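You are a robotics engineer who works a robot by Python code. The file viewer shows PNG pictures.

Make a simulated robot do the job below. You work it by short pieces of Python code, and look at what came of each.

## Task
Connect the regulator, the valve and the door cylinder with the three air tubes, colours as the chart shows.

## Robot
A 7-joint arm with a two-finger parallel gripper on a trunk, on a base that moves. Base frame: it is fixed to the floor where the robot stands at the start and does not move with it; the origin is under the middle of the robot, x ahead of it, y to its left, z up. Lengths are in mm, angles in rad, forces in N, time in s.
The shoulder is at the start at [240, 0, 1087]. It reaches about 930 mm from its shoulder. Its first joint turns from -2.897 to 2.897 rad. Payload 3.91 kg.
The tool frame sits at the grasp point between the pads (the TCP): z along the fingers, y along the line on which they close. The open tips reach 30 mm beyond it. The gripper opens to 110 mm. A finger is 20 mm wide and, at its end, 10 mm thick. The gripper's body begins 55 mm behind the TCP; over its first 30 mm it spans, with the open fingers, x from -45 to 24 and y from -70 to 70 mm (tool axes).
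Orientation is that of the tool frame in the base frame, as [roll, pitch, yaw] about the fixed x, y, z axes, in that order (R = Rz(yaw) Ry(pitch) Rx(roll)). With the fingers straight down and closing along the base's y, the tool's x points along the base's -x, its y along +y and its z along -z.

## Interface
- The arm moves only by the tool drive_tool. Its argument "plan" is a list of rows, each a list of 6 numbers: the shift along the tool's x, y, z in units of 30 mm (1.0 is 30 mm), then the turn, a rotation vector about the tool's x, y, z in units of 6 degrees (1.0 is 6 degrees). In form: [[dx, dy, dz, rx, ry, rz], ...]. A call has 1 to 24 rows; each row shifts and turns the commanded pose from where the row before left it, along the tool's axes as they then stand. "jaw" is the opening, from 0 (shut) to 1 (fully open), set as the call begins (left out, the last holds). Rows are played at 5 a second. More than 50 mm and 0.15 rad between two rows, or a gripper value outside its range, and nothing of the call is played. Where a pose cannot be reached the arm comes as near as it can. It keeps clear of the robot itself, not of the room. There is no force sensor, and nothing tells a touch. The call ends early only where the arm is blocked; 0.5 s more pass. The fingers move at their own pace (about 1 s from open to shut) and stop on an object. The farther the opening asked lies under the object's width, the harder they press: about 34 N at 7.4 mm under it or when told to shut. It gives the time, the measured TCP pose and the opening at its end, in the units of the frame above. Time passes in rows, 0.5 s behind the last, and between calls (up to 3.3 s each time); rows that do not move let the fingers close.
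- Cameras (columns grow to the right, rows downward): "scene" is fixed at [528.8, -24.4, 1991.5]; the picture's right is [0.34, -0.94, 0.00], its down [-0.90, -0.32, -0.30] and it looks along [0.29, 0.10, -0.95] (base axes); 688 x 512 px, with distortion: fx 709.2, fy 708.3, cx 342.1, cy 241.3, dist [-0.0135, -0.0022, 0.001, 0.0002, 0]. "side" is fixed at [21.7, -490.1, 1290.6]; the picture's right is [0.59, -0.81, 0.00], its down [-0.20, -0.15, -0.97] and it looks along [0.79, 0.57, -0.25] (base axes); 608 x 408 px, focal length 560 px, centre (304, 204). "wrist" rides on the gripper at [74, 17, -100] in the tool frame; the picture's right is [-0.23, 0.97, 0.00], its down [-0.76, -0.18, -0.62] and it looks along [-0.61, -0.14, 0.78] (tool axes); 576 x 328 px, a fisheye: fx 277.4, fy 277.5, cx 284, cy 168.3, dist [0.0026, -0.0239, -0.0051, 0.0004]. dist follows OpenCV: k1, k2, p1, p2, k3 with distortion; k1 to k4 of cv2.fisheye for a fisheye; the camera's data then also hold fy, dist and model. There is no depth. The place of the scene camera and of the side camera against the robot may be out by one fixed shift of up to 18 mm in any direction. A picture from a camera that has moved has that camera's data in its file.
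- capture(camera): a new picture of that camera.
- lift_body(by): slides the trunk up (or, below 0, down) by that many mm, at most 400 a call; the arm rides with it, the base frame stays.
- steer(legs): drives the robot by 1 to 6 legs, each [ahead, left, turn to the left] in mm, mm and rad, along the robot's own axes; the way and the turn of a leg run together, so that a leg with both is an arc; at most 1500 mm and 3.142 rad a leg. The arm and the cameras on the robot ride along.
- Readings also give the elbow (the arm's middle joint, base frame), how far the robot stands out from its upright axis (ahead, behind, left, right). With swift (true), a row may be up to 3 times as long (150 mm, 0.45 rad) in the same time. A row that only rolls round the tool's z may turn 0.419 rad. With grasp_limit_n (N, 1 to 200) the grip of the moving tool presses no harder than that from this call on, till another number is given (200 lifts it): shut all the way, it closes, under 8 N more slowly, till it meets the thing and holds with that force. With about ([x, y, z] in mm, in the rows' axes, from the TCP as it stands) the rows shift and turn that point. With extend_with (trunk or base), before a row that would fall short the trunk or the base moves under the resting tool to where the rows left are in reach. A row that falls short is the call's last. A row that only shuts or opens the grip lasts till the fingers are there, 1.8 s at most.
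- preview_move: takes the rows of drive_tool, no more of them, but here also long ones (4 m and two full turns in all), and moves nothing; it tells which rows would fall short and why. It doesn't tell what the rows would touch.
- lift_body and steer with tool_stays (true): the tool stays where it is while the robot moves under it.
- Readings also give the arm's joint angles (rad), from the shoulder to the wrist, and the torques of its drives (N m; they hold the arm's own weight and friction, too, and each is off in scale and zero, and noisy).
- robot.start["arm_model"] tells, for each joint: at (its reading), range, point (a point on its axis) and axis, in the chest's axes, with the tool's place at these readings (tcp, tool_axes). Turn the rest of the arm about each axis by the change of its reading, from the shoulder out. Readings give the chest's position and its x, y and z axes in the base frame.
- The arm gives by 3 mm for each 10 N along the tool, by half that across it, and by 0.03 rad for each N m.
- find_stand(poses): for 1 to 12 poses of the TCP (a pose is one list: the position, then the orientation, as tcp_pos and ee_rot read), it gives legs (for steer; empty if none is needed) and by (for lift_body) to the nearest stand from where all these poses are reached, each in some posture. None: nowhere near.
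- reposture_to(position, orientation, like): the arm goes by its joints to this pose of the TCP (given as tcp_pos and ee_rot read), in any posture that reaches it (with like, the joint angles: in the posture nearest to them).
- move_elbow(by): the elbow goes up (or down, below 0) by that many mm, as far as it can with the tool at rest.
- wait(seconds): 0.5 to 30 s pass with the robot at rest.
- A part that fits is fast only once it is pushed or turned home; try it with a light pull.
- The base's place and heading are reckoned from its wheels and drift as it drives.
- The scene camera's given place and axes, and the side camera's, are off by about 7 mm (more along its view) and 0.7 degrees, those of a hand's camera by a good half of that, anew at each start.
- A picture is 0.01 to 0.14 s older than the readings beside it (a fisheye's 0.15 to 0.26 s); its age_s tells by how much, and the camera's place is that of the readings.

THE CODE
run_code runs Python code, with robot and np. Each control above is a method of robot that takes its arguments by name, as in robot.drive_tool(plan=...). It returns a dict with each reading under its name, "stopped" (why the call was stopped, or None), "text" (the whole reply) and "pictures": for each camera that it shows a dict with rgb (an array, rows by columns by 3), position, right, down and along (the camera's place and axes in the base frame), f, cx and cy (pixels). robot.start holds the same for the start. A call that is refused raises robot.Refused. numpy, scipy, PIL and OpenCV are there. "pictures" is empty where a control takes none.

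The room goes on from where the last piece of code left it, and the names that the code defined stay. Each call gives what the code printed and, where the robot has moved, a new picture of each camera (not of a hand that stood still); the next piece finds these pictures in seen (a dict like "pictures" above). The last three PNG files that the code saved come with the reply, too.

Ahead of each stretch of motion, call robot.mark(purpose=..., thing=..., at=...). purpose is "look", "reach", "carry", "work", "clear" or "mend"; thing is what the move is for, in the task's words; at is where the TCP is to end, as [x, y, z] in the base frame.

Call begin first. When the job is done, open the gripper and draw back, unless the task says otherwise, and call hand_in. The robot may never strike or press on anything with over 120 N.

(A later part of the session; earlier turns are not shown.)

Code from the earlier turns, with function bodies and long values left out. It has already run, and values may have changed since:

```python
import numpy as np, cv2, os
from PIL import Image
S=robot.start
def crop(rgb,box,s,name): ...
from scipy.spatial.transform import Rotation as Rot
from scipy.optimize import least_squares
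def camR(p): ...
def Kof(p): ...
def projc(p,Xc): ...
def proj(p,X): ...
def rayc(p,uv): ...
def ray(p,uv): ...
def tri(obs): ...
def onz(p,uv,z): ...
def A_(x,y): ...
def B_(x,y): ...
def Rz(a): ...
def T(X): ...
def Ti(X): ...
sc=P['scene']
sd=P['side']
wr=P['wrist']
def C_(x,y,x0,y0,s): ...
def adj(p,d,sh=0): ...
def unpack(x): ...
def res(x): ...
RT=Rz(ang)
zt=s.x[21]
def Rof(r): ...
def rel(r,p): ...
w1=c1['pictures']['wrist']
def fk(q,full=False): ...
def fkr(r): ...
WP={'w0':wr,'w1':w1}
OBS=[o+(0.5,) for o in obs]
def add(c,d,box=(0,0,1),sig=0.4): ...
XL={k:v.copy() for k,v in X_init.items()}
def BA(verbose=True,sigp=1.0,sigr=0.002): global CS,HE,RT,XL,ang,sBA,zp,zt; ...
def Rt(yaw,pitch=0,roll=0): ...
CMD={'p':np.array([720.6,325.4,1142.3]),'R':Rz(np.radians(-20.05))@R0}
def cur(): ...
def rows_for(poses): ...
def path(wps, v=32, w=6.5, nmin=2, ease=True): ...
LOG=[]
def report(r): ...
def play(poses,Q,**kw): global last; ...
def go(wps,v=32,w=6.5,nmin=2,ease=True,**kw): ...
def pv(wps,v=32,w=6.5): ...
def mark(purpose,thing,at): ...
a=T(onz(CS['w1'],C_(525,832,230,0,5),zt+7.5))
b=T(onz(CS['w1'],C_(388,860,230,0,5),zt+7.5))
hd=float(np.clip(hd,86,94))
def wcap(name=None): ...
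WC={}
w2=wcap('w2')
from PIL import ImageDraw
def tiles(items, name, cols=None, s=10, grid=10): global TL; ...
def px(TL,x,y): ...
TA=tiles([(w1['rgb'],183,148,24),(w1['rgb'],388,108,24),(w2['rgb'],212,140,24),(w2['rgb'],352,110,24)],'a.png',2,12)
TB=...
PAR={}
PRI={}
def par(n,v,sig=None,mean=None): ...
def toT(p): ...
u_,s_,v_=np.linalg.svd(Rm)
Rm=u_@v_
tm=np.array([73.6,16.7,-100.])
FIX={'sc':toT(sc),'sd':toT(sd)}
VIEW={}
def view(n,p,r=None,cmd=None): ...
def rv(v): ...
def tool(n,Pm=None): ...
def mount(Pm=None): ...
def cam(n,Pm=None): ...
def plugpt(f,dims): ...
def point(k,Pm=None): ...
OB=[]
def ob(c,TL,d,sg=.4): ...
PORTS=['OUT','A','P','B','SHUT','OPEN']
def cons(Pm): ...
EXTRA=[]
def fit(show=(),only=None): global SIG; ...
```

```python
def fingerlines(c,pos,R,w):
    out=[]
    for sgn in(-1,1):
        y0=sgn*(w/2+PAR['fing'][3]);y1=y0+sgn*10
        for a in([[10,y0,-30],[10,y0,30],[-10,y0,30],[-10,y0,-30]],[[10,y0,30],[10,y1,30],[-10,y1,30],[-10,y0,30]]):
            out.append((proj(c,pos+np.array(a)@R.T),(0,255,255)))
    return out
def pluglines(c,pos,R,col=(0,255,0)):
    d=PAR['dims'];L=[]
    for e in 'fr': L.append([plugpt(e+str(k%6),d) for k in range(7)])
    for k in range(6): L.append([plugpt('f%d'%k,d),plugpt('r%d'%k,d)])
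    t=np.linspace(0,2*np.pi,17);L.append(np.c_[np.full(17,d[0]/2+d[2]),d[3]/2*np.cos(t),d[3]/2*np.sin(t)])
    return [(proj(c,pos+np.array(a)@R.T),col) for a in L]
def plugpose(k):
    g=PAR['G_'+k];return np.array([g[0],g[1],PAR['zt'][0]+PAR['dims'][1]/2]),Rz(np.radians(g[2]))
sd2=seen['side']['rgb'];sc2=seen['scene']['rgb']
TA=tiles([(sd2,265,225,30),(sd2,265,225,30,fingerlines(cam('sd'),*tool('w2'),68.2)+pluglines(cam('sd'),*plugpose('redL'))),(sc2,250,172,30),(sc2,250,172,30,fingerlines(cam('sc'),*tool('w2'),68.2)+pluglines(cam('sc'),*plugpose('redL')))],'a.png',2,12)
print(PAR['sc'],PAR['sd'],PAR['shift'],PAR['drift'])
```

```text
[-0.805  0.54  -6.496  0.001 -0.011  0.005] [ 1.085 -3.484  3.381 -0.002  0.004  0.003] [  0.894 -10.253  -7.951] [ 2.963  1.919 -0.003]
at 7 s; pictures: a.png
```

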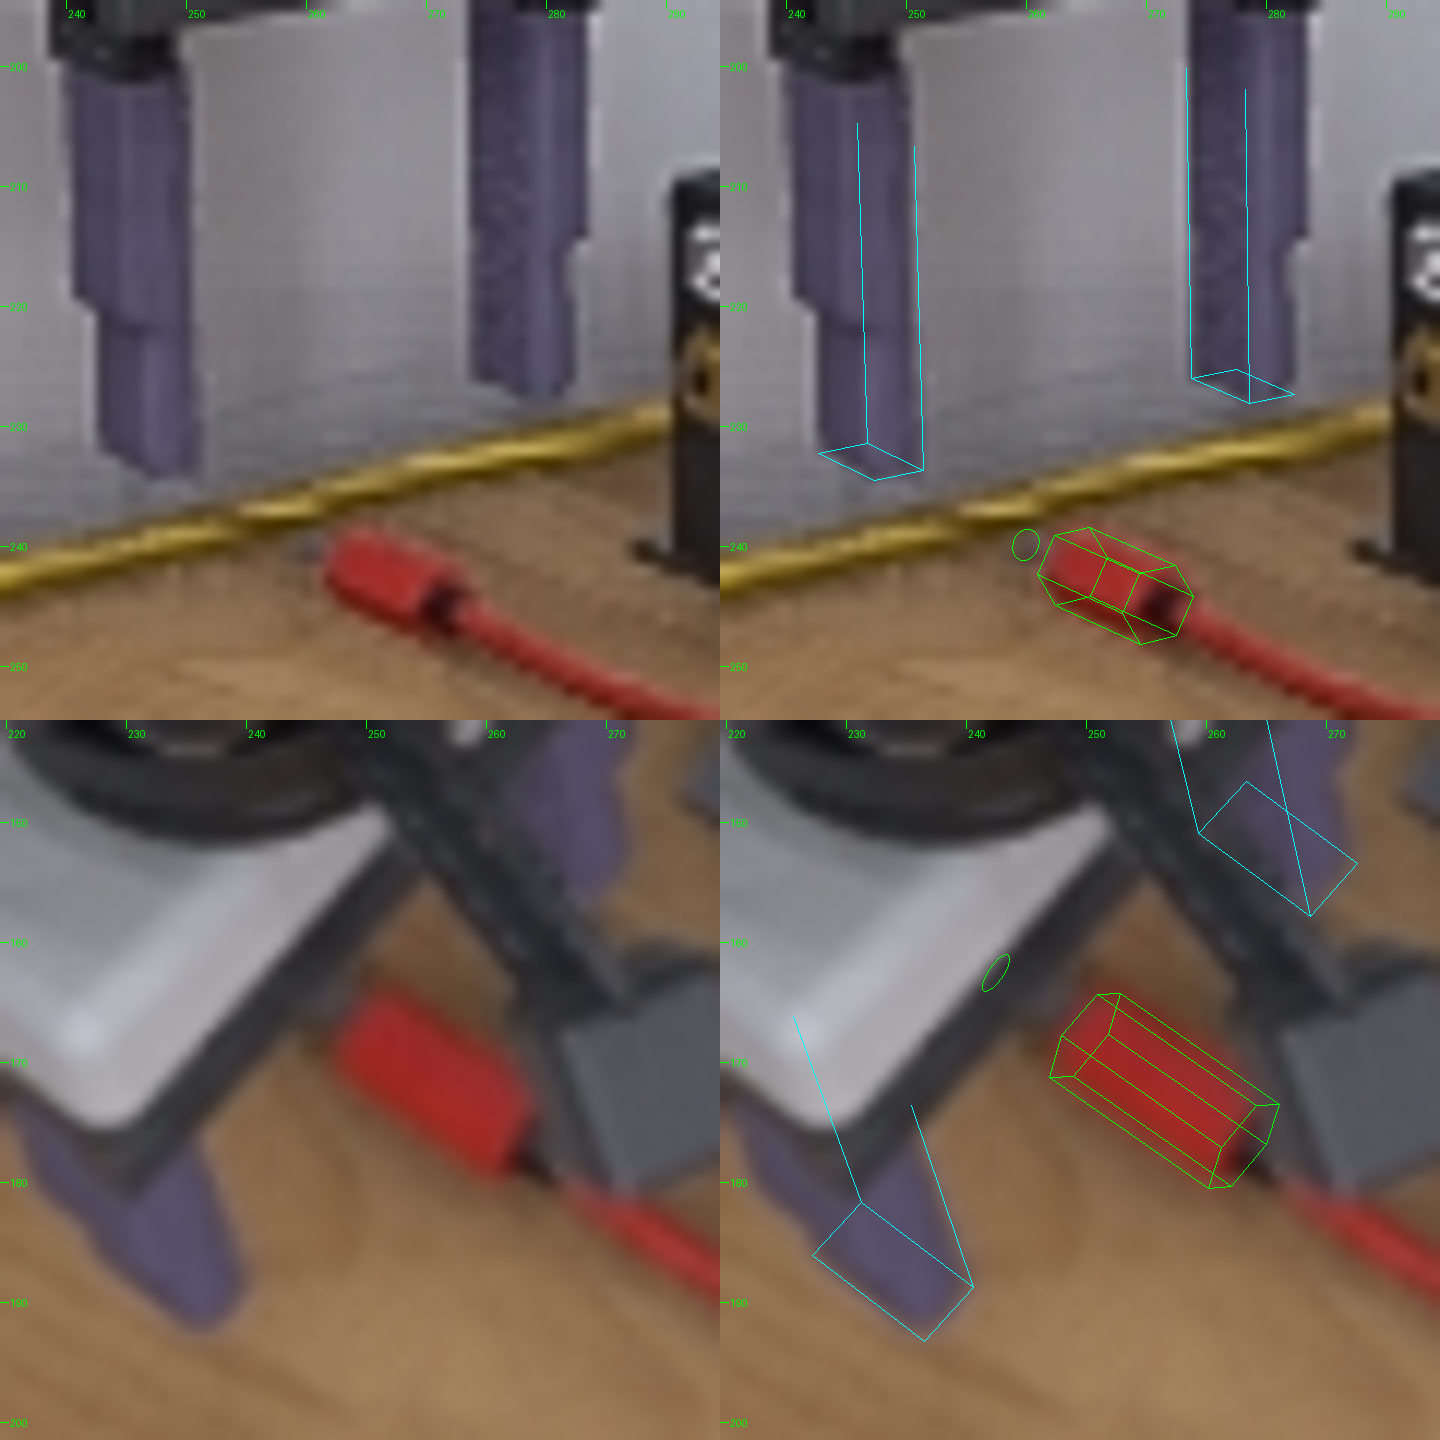

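```python
def onplane(c,uv,ax,val):
    d=ray(c,uv);return c['position']+d*(val-c['position'][ax])/d[ax]
print('rail',onplane(cam('tool'),(451,177),2,-55),onplane(cam('tool'),(94,275),2,-55))
mark('reach','red air tube, left plug',[826,489.8,910.5])
r=go([[826,489.8,910.5,88]],v=16)
def snap(n):
    p=robot.capture(camera='wrist')['pictures']['wrist'];view(n,p,last,CMD['p']);IM[n]=p['rgb']
    IM[n+'s']=robot.capture(camera='side')['pictures']['side']['rgb'];IM[n+'c']=robot.capture(camera='scene')['pictures']['scene']['rgb'];return p['rgb']
IM={'w1':w1['rgb'],'w2':w2['rgb']}
im=snap('w3')
c=cam('w3');q=proj(c,plugpose('redL')[0])[0];qs=proj(cam('sd'),plugpose('redL')[0])[0]
h=proj(c,PAR['L_hOUT'])[0];s1=proj(c,PAR['L_scr1'])[0];y=proj(c,plugpose('yelN')[0])[0]
TA=tiles([(im,*q,48,pluglines(c,*plugpose('redL'))),(IM['w3s'],*qs,48,fingerlines(cam('sd'),*tool('w3'),68.2)),(im,*q,48),(im,*y,48),(im,*((h+s1)/2),48)],'a.png',3,6)
```

```text
rail [ 22.072  56.076 -55.   ] [-10.414 -99.147 -55.   ]
t 8.0 stopped None cmd [826.  489.8 910.5  88. ] tcp [826.853 490.709 910.1  ] fk [827.279 491.625 909.943] rot err [-0.003  0.001 -0.001] w 68.7
  q [-1.468, 1.805, 1.738, 1.545, -1.813, -1.415, -1.667] tau [-0.14, 17.84, -8.14, -1.58, -0.04, 0.06, -0.07] elbow [ 472.271  500.708 1162.1  ] chest z 1084.8
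at 8 s; pictures: scene, wrist, side, a.png
```

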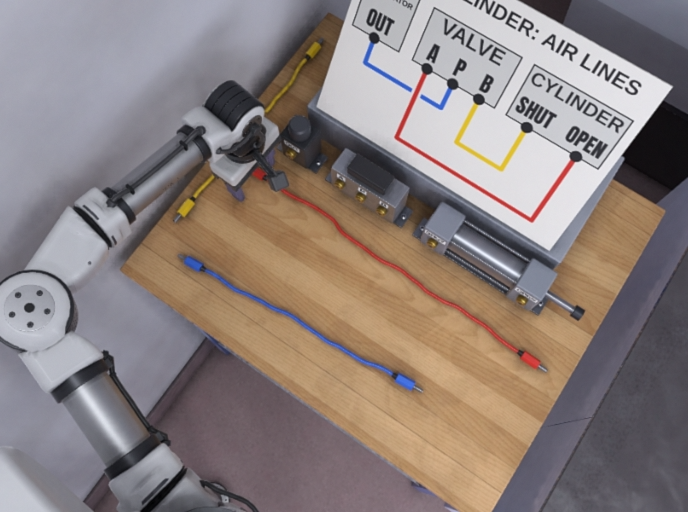

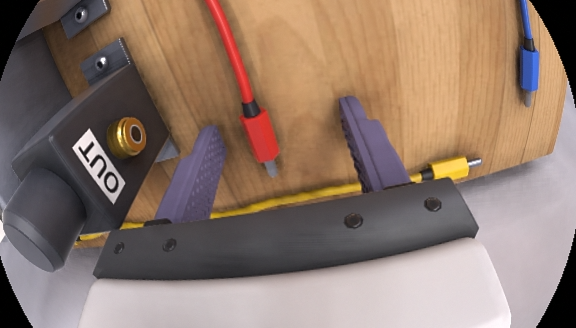

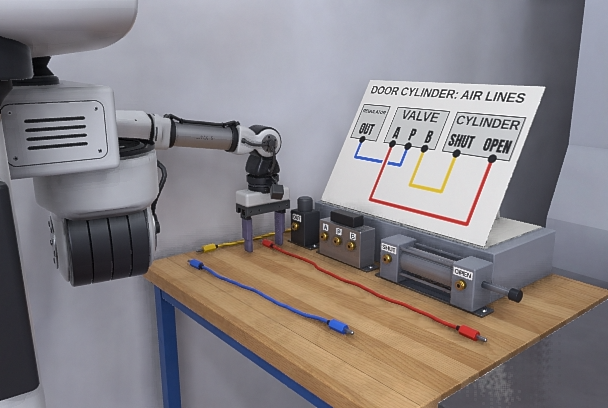

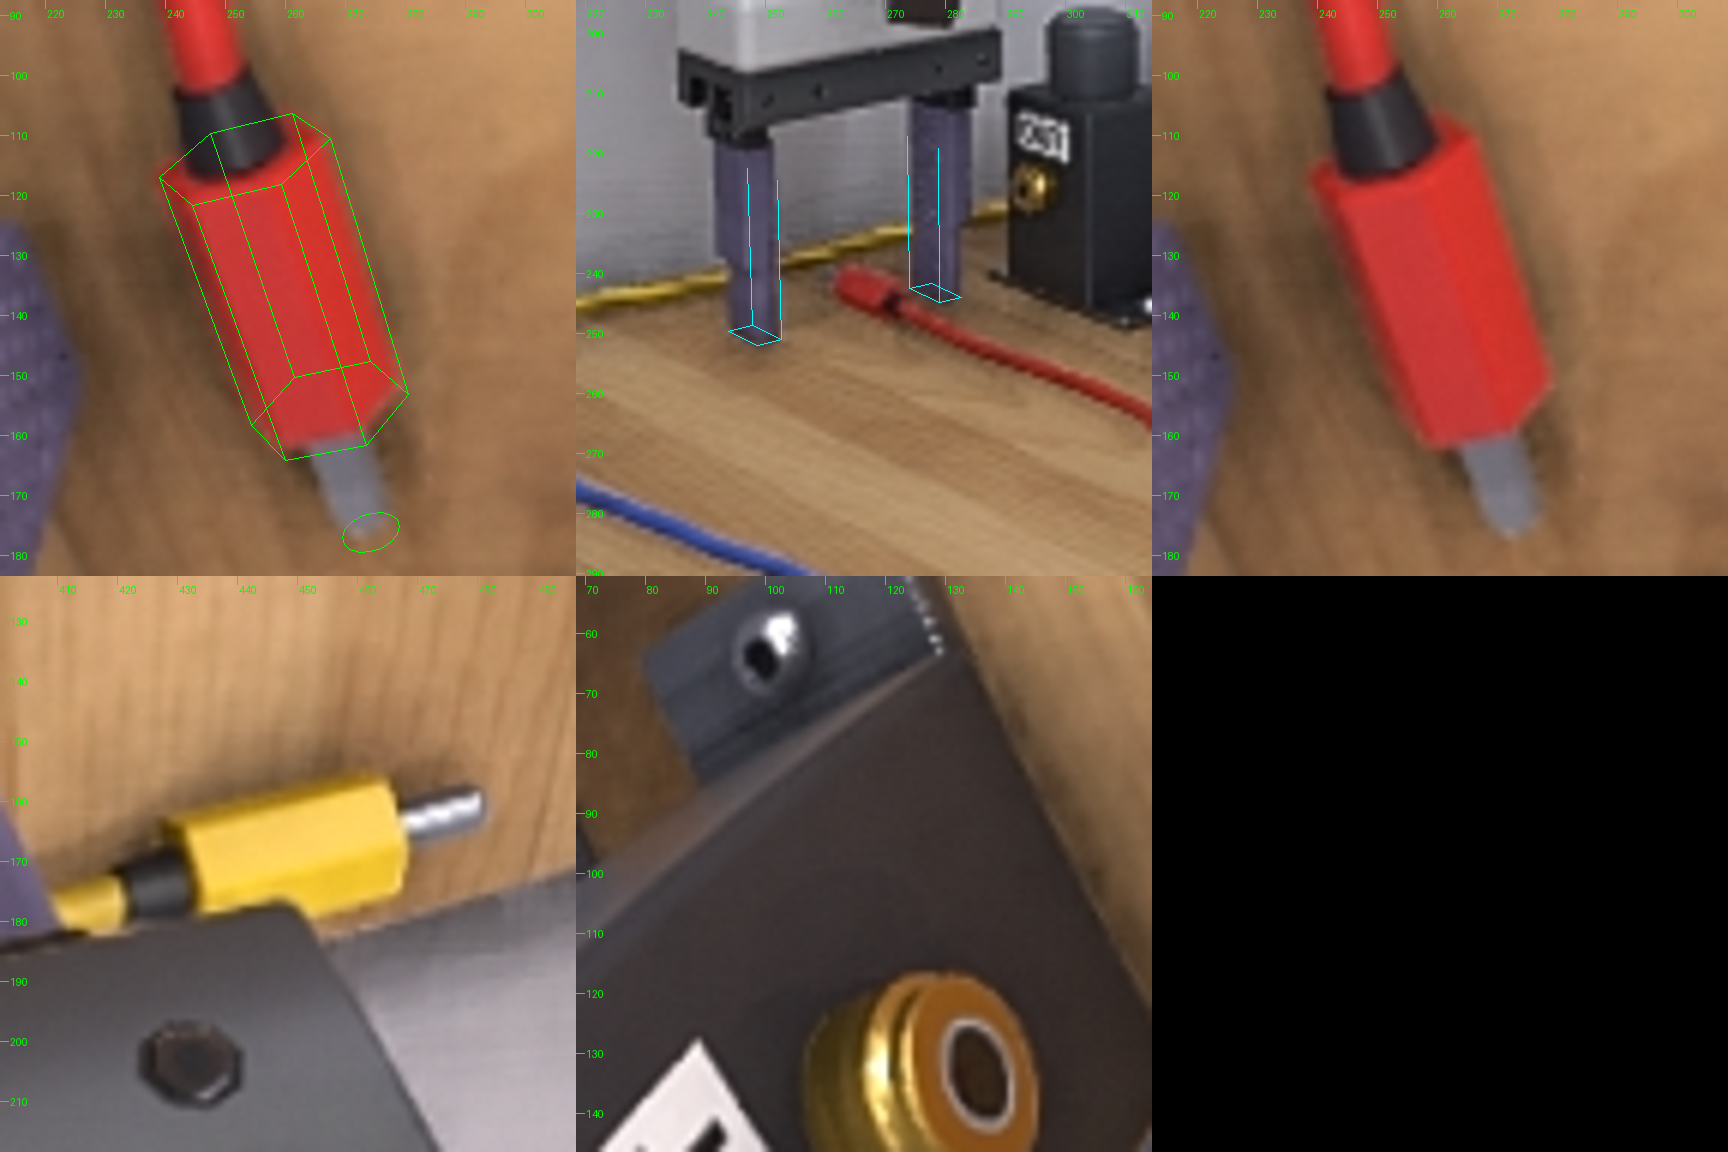

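```python
ob('w3',TA,{('redL','r3'):(1310,180),('redL','r0'):(1479,135),('redL','f0'):(1553,383),('redL','f1'):(1510,434),('redL','f2'):(1428,449),('redL','tiptop'):(1515,539),
('yelN','r0'):(185,826),('yelN','f0'):(391,783),('yelN','f1'):(408,850),('yelN','f2'):(402,890),('yelN','tip'):(487,803)},.5)
ob('w3',TA,{'scr1':(760,657),'hOUT':(978,1074)},.3)
OB.append(('w3','scrv',np.array([80.0,16.0]),1.0))
OB[:]=[o for o in OB if not(o[0]=='w1' and o[1] in('scr1','scr0'))]
fit(['he','zt','zp','dims','fing','cmdoff','G_redL','G_yelN','L_hOUT','hoff','v_w3'])
tp,tR=tool('w3');print(tp,'plug in tool',tR.T@(plugpose('redL')[0]-tp),'tip clearance',tp[2]-30-PAR['zt'])
```

```text
code12:97: RuntimeWarning: invalid value encountered in sqrt
  PAR.update({k:v.copy() for k,v in un(s.x).items()});sg=np.sqrt(np.diag(np.linalg.pinv(s.jac.T@s.jac,rcond=1e-14)));SIG={k:sg[ix[i]:ix[i+1]] for i,k in enumerate(ks)}
cost 67.4 dof 183
  big sc e2 [ 0.757 -1.61 ]
he [ 2.18   4.199 -6.628  0.002 -0.001  0.001] +- [0.845 0.451 1.052 0.002 0.003 0.002]
zt [876.999] +- [1.323]
zp [924.57] +- [1.679]
dims [28.192 13.816 16.434  6.045] +- [0.229 0.186 0.275 0.464]
fing [ 9.999 -9.758 30.091  0.893] +- [0.626 0.658 0.403 0.33 ]
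cmdoff [ 1.195  0.878 -0.387] +- [0.609 0.603 0.684]
G_redL [838.707 491.659  88.223] +- [0.513 0.675 0.365]
G_yelN [720.917 549.853 179.852] +- [0.615 0.695 0.515]
L_hOUT [880.059 452.292 924.299] +- [1.212 0.897 1.816]
hoff [-4.779 -0.413 -0.205] +- [1.508 1.198 1.23 ]
v_w3 [-0.279 -0.205  0.695  0.     0.    -0.002] +- [0.425 0.428 0.54  0.002 0.002 0.002]
[827.227 490.8   910.553] plug in tool [ -1.299 -11.513  26.614] tip clearance [3.554]
at 8 s; pictures: none, as the robot has not moved
```

```python
def hold(n): 
    return [(CMD['p'].copy(),CMD['R'].copy())]*n,[cur()]*n
def seq(Qs,**kw):
    return play([(Ti(np.array(q[:3],float)),Rt(q[3])) for q in Qs],[np.array(q,float) for q in Qs],**kw)
mark('reach','red air tube, left plug',[826,489.8,908.7])
r=seq([[826,489.8,908.7,88]]*4,jaw=0.0)
im=snap('w4')
TA=tiles([(im,280,135,56),(IM['w4s'],264,240,28)],'a.png',2,8)
```

```text
t 8.8 stopped None cmd [826.  489.8 908.7  88. ] tcp [826.538 490.729 909.9  ] fk [827.089 491.499 909.737] rot err [-0.001 -0.001 -0.003] w 14.6
  q [-1.468, 1.803, 1.738, 1.546, -1.81, -1.414, -1.669] tau [-0.81, 16.23, -6.92, -1.3, 0.01, 0.14, -0.03] elbow [ 466.782  499.559 1162.5  ] chest z 1085.2
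at 9 s; pictures: scene, wrist, side, a.png
```

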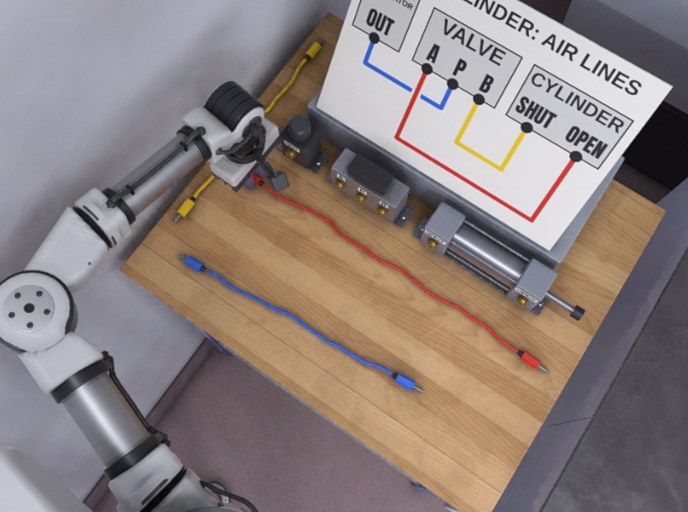

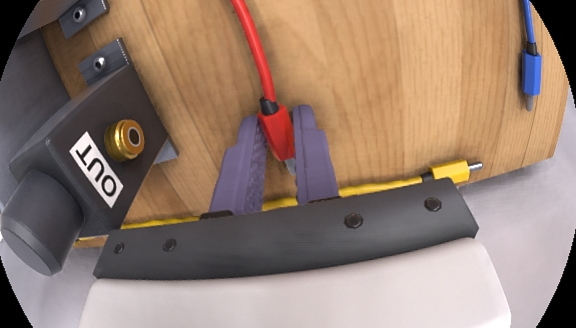

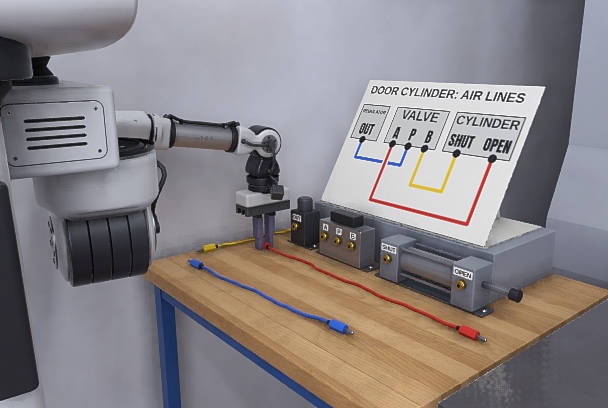

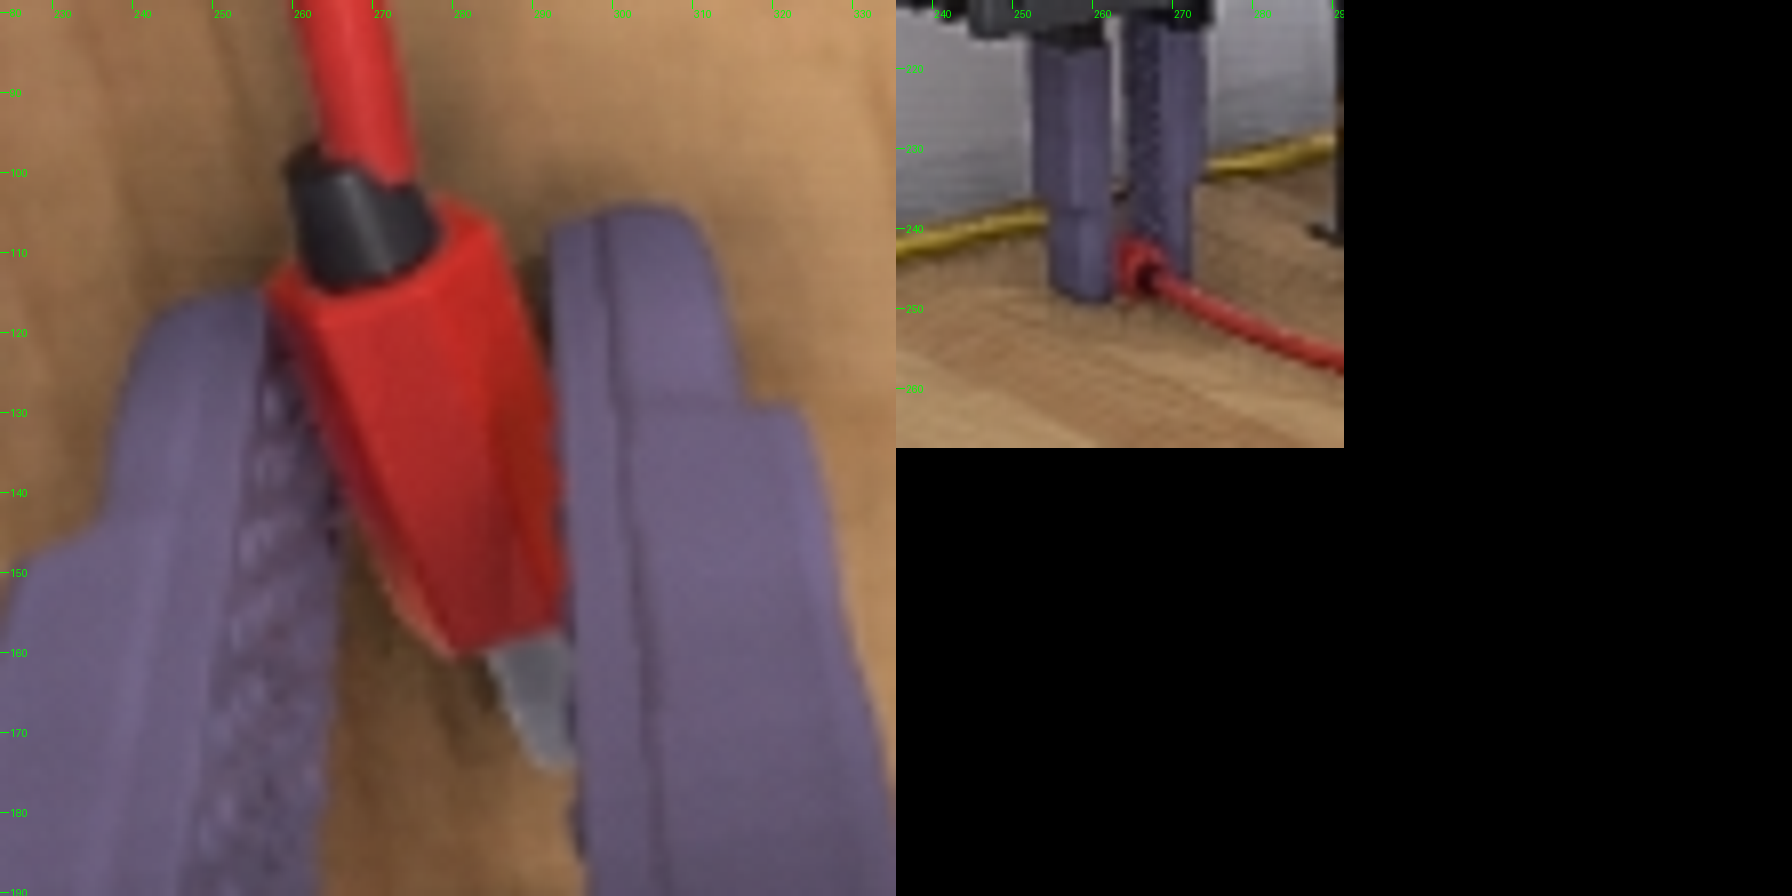

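```python
mark('carry','red air tube to valve port A',[833,355,950])
r=go([[820,484,940,82],[800,420,956,42],[812,364,952,6],[833,355,950,0]],v=24,w=6.5)
im=snap('w5')
crop(im,(100,0,500,260),4,'a.png')
crop(IM['w5s'],(270,170,390,290),8,'b.png')
```

```text
t 12.7 stopped None cmd [833. 355. 950.   0.] tcp [832.485 355.929 948.7  ] fk [832.775 356.025 948.596] rot err [ 0.001 -0.001 -0.003] w 14.6
  q [-1.382, 1.773, 1.566, 1.778, -1.772, -1.532, -0.487] tau [0.0, 15.89, -8.15, -1.81, 0.06, 0.03, -0.1] elbow [ 496.305  492.821 1159.   ] chest z 1087.3
at 13 s; pictures: scene, wrist, side, a.png, b.png
```

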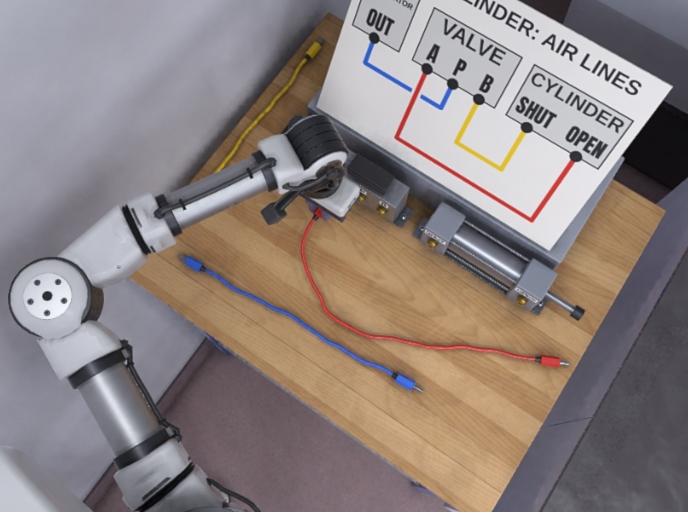

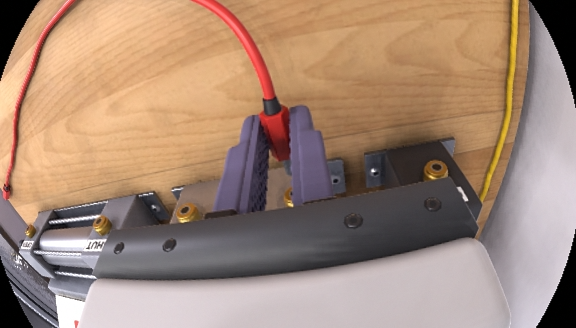

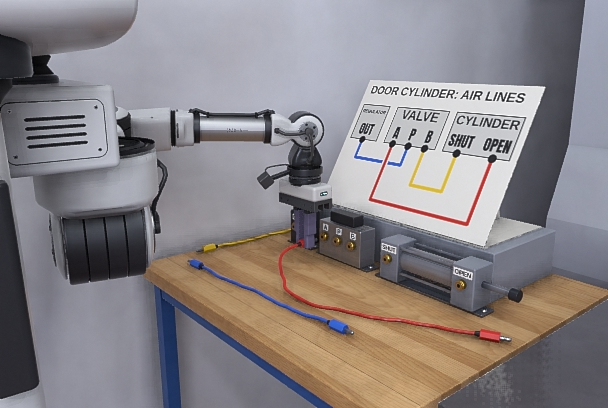

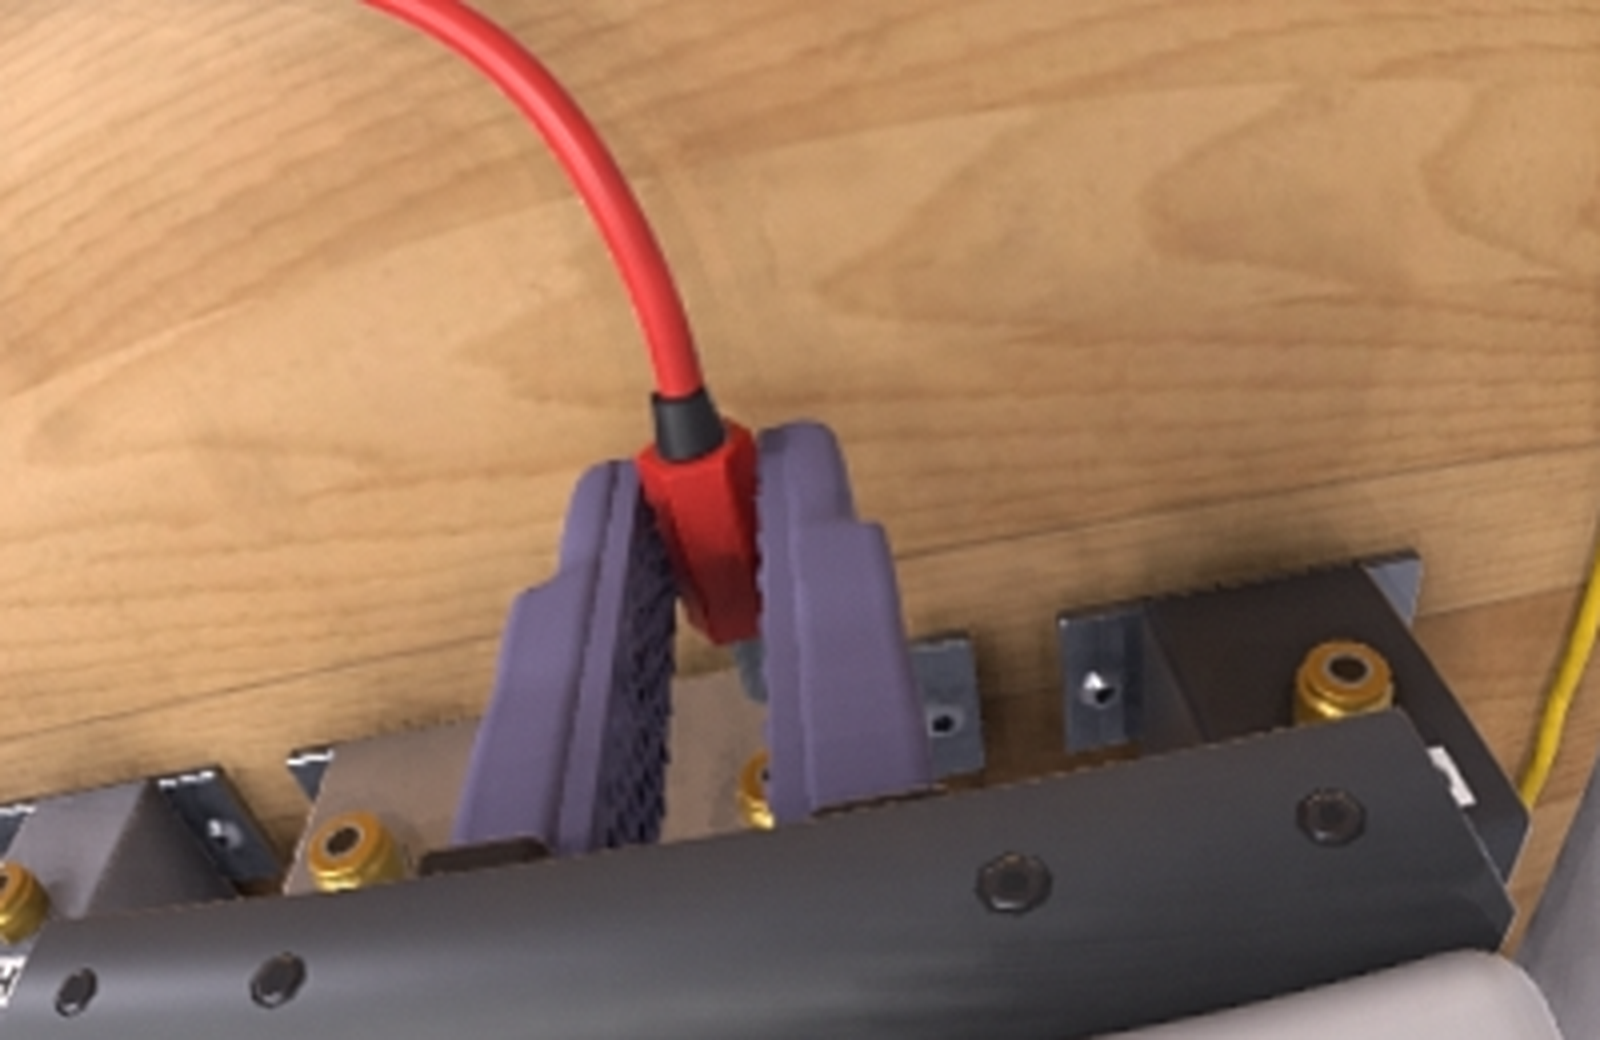

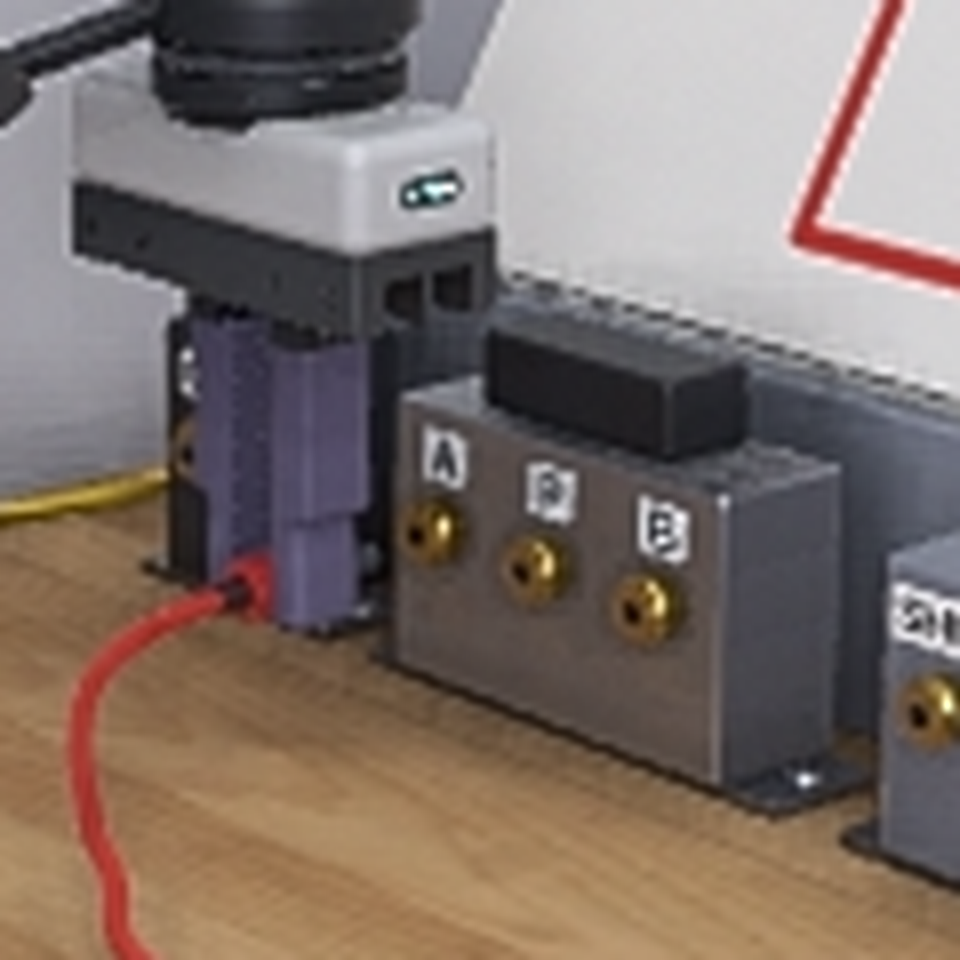

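```python
im=IM['w5'];sd0=sd['rgb']
TA=tiles([(im,436,167,14),(im,186,211,14),(im,100,223,14),(im,29,231,14),(im,291,196,14),(im,374,172,14),(im,335,180,14),(im,156,208,14),(IM['w4'],134,136,14),(IM['w4'],99,64,14),(IM['w4'],79,15,14),(IM['w3'],80,15,14)],'a.png',4,14,5)
TB=tiles([(sd0,294,226,9),(sd0,323,236,9),(sd0,336,241,9),(sd0,350,246,9),(sd0,386,259,9),(sd0,459,286,9)],'b.png',3,24,5)
TC=tiles([(im,278,136,44),(IM['w4'],278,136,44)],'c.png',2,10)
```

```text
at 13 s; pictures: a.png, b.png, c.png
```

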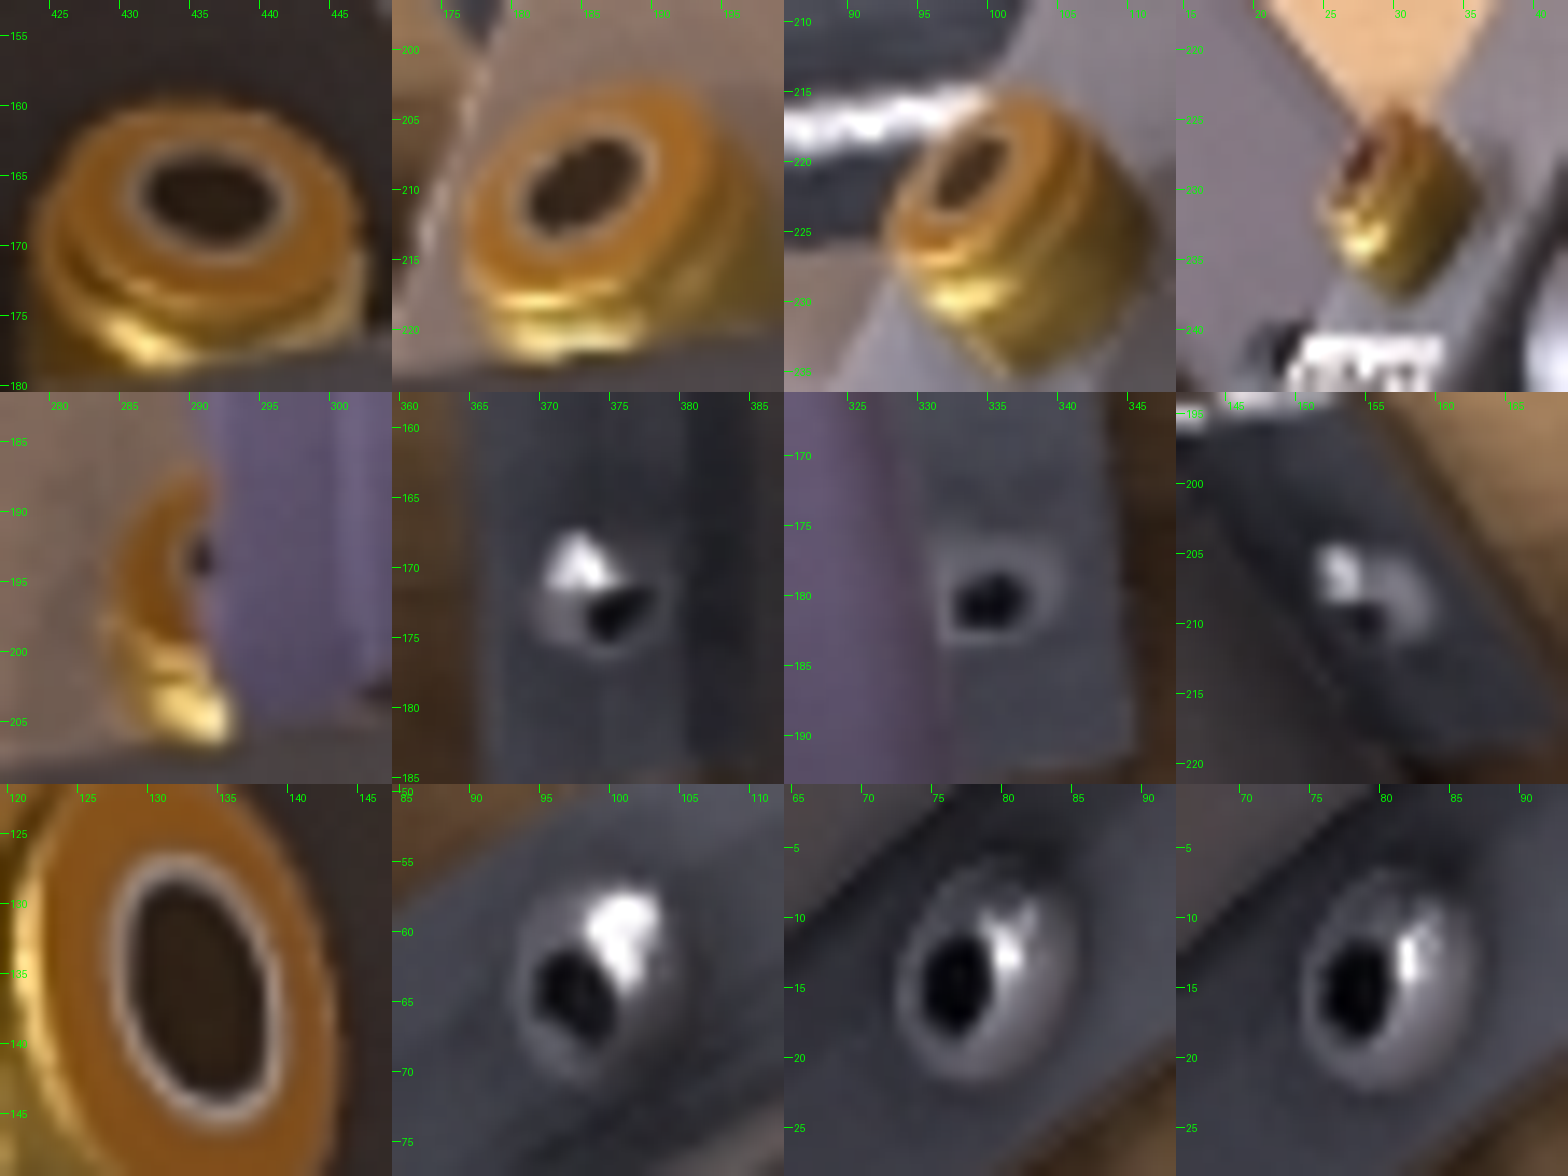

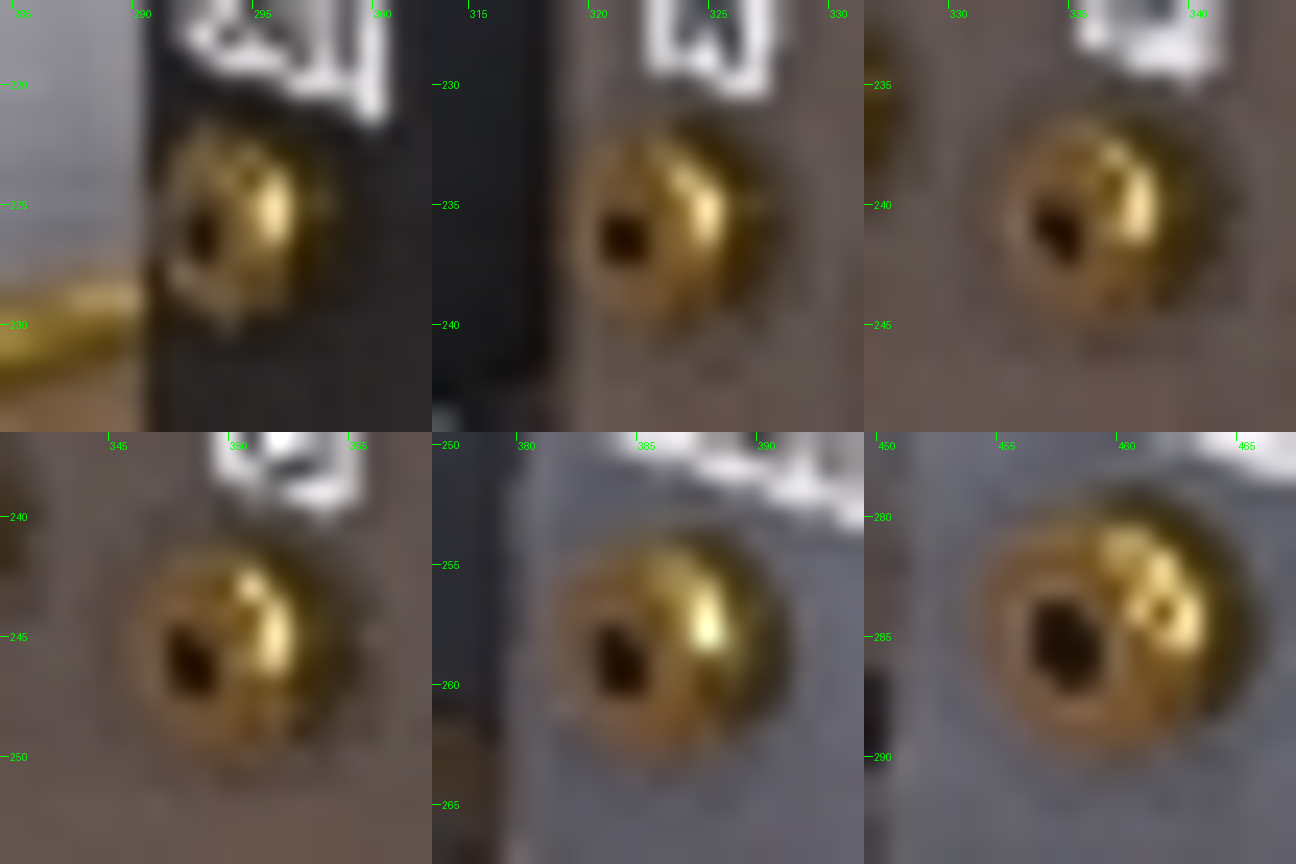

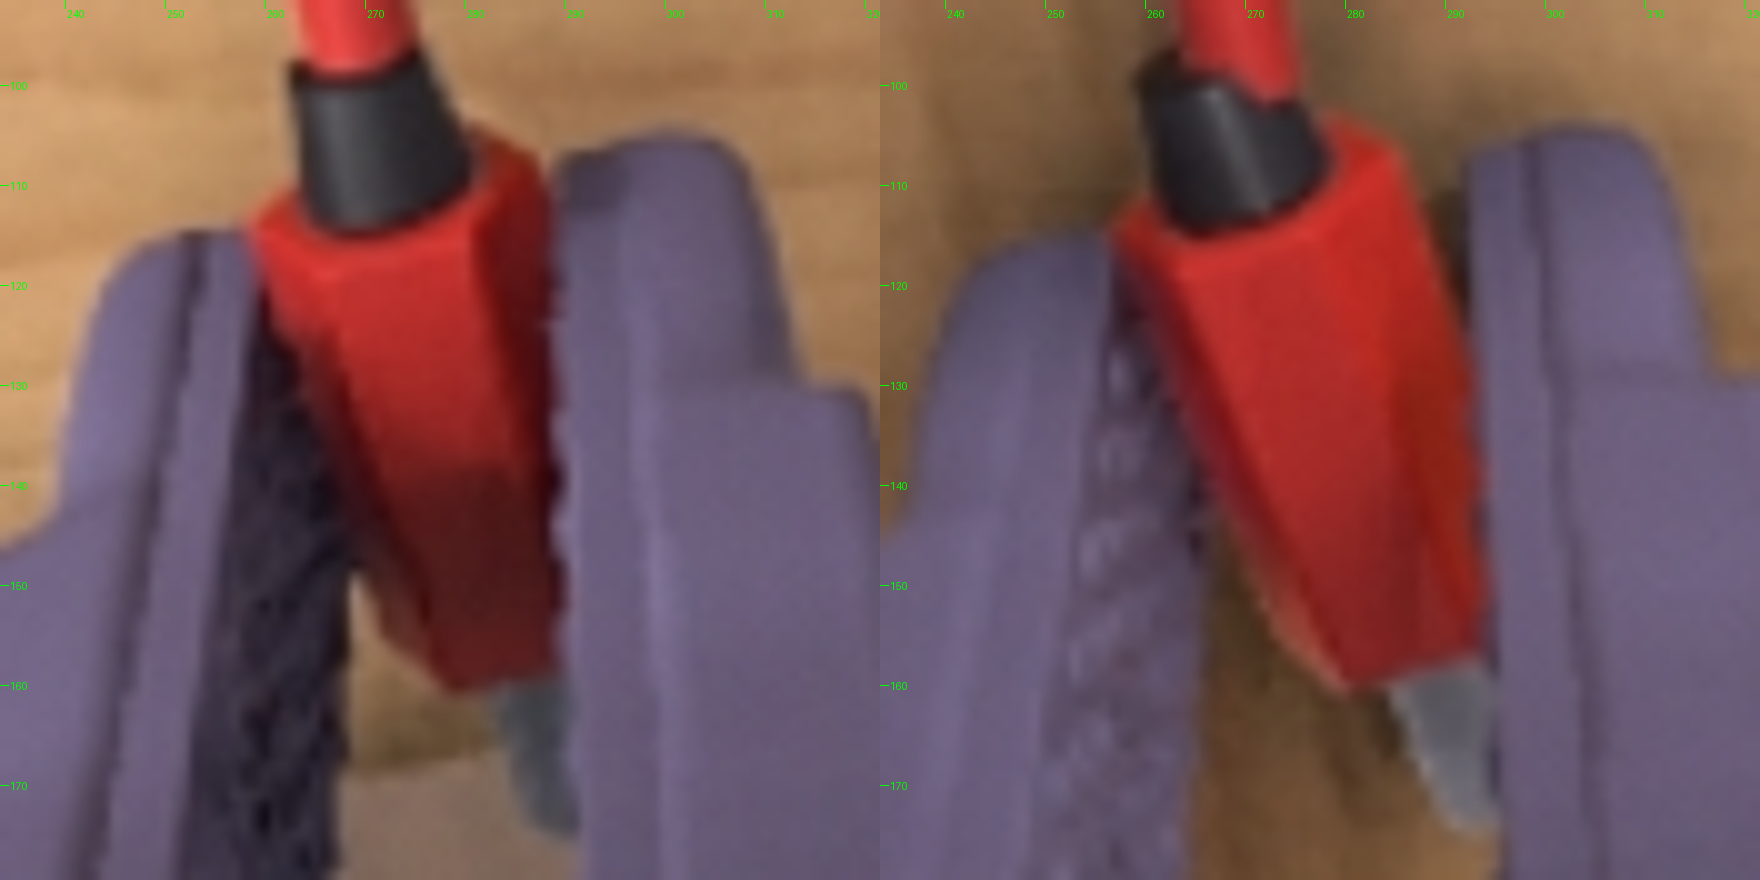

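```python
c2=robot.capture(camera='wrist');p2=c2['pictures']['wrist'];print(c2['taken'],p2['age_s'],p2['position']-VIEW['w5']['p']['position'],np.abs(p2['rgb'].astype(int)-IM['w5']).mean())
def shiftof(a,b,x,y,h=16):
    A=cv2.cvtColor(a,cv2.COLOR_RGB2GRAY).astype(np.float32)[y-h:y+h,x-h:x+h];B=cv2.cvtColor(b,cv2.COLOR_RGB2GRAY).astype(np.float32)[y-h:y+h,x-h:x+h]
    return cv2.findTransformECC(A,B,np.eye(2,3,dtype=np.float32),cv2.MOTION_TRANSLATION)[1][:,2]
print(shiftof(IM['w5'],p2['rgb'],436,160,12),shiftof(IM['w5'],p2['rgb'],186,206,12))
for k in PORTS[1:]: par('L_h'+k,PAR['L_'+k]+PAR['hoff'])
par('L_scrc',[915,206,881.5])
OB[:]=[o for o in OB if not(o[0]=='w3' and o[1]=='scrv')]
ob('w5',TA,{'hOUT':(209,203),'hB':(584,186),'hSHUT':(971,177),'hOPEN':(1364,161)},.25)
ob('w5',TA,{'scr1':(614,609),'scrv':(989,603),'scrc':(1364,620)},.4)
ob('w4',TA,{'hOUT':(196,990),'scr1':(578,994),'scrv':(958,985)},.35)
ob('w3',TA,{'scrv':(1357,989)},.3)
ob('sd',TB,{'hOUT':(202,237),'hA':(625,241),'hP':(1057,231),'hB':(192,662),'hSHUT':(622,662),'hOPEN':(1066,645)},.2)
# plug held in the hand: x,y,z (tool), turn about tool x,y,z
RH=np.diag([-1.,1,-1])
def heldpose(k,Pm=None):
    Pm=Pm or PAR;h=Pm['H_'+k];return h[:3],rv([0,0,h[5]])@rv([0,h[4],0])@rv([h[3],0,0])@RH
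_point=point
def point(k,Pm=None):
    Pm=Pm or PAR
    if not isinstance(k,str) and k[0]=='held':
        p,R=heldpose(k[1],Pm);return p+R@plugpt(k[2],Pm['dims'])
    return _point(k,Pm)
def held(k,gview,TL,d,sg=.5,sz=.5):
    par('H_'+k,[-1,0,25,0,0,0],[4,.3,4,.3,.03,.015])
    ob('tool',TL,{('held',k,f):xy for f,xy in d.items()},sg)
    EXTRA.append(lambda Pm:[((tool(gview,Pm)[0]+tool(gview,Pm)[1]@Pm['H_'+k][:3])[2]-Pm['zt'][0]-Pm['dims'][1]/2)/sz])
held('redL','w4',TC,{'r3':(249,226),'r2':(322,280),'r1':(470,238),'r0':(541,155),'f2':(452,694),'f3':(384,640),'tiptop':(575,838)})
def offset(k,n,port):
    tp,tR=tool(n);p,R=heldpose(k);tip=tp+tR@(p+R@plugpt('tip',PAR['dims']));ax=tR@R[:,0]
    print('tip',tip,'hole',PAR['L_h'+port],'hole-tip',PAR['L_h'+port]-tip,'axis yaw/pitch',np.degrees(np.arctan2(ax[1],ax[0])),np.degrees(np.arcsin(ax[2])),'fixture yaw',np.degrees(PAR['dang']));return PAR['L_h'+port]-tip
import warnings;warnings.filterwarnings('ignore')
fit(['he','zt','dims','cmdoff','H_redL']+['L_h'+k for k in PORTS]+['v_w4','v_w5'])
print(tool('w4')[0],tool('w5')[0]);d=offset('redL','w5','A')
def ring(c,X,r,col=(0,255,255)):
    t=np.linspace(0,2*np.pi,25);return [(proj(c,X+np.c_[0*t,r*np.cos(t),r*np.sin(t)]),col)]
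def heldworld(k,n):
    tp,tR=tool(n);p,R=heldpose(k);return tp+tR@p,tR@R
def check(k,n,port,name='a.png'):
    c=cam(n);s_=cam('sd');H=PAR['L_h'+port];pw=heldworld(k,n);qs=proj(s_,(pw[0]+H)/2)[0]
    return tiles([(IM[n],282,158,56,pluglines(c,*pw)+ring(c,H,3.1)+ring(c,H,7)),(IM[n],282,158,56),(IM[n+'s'],*qs,56)],name,3,5),tiles([(IM[n+'s'],*qs,22,pluglines(s_,*pw)+ring(s_,H,3.1)+fingerlines(s_,*tool(n),14)),(IM[n+'s'],*qs,22)],'b.png',2,18)
check('redL','w5','A')
```

```text
0.208 [0. 0. 0.] 1.9369195319557362
[-0.232 -0.093] [-0.536 -0.221]
cost 75.3 dof 244
  big sc e2 [ 0.754 -1.597]
  big w3 ('yelN', 'f1') [ 0.537 -1.15 ]
he [ 2.406  3.879 -6.525  0.001 -0.002 -0.   ] +- [0.479 0.331 0.897 0.002 0.002 0.002]
zt [877.567] +- [1.105]
dims [28.198 13.772 16.398  6.013] +- [0.198 0.153 0.258 0.457]
cmdoff [ 1.014  1.109 -0.235] +- [0.459 0.442 0.522]
H_redL [-1.177 -0.115 24.579  0.046  0.029 -0.002] +- [0.57  0.189 1.079 0.024 0.013 0.006]
L_hOUT [879.21  451.963 926.061] +- [0.582 0.492 1.089]
L_hA [879.543 356.06  926.057] +- [0.666 0.886 1.098]
L_hP [879.687 316.095 926.074] +- [0.696 0.908 1.097]
L_hB [879.772 275.442 926.062] +- [0.707 0.709 1.091]
L_hSHUT [880.236 180.17  926.063] +- [0.839 1.03  1.09 ]
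L_hOPEN [880.644  18.759 926.09 ] +- [1.136 1.542 1.094]
v_w4 [-0.031 -0.029 -0.658  0.    -0.     0.001] +- [0.387 0.348 0.465 0.002 0.002 0.002]
v_w5 [-0.002 -0.335  0.127 -0.     0.     0.001] +- [0.438 0.455 0.441 0.001 0.002 0.002]
[827.209 490.911 909.007] [833.293 356.169 948.518]
tip [864.993 356.187 923.112] hole [879.543 356.06  926.057] hole-tip [14.551 -0.128  2.944] axis yaw/pitch 0.30783822118430454 -1.556753506195814 fixture yaw [0.191]
at 13 s; pictures: a.png, b.png
```

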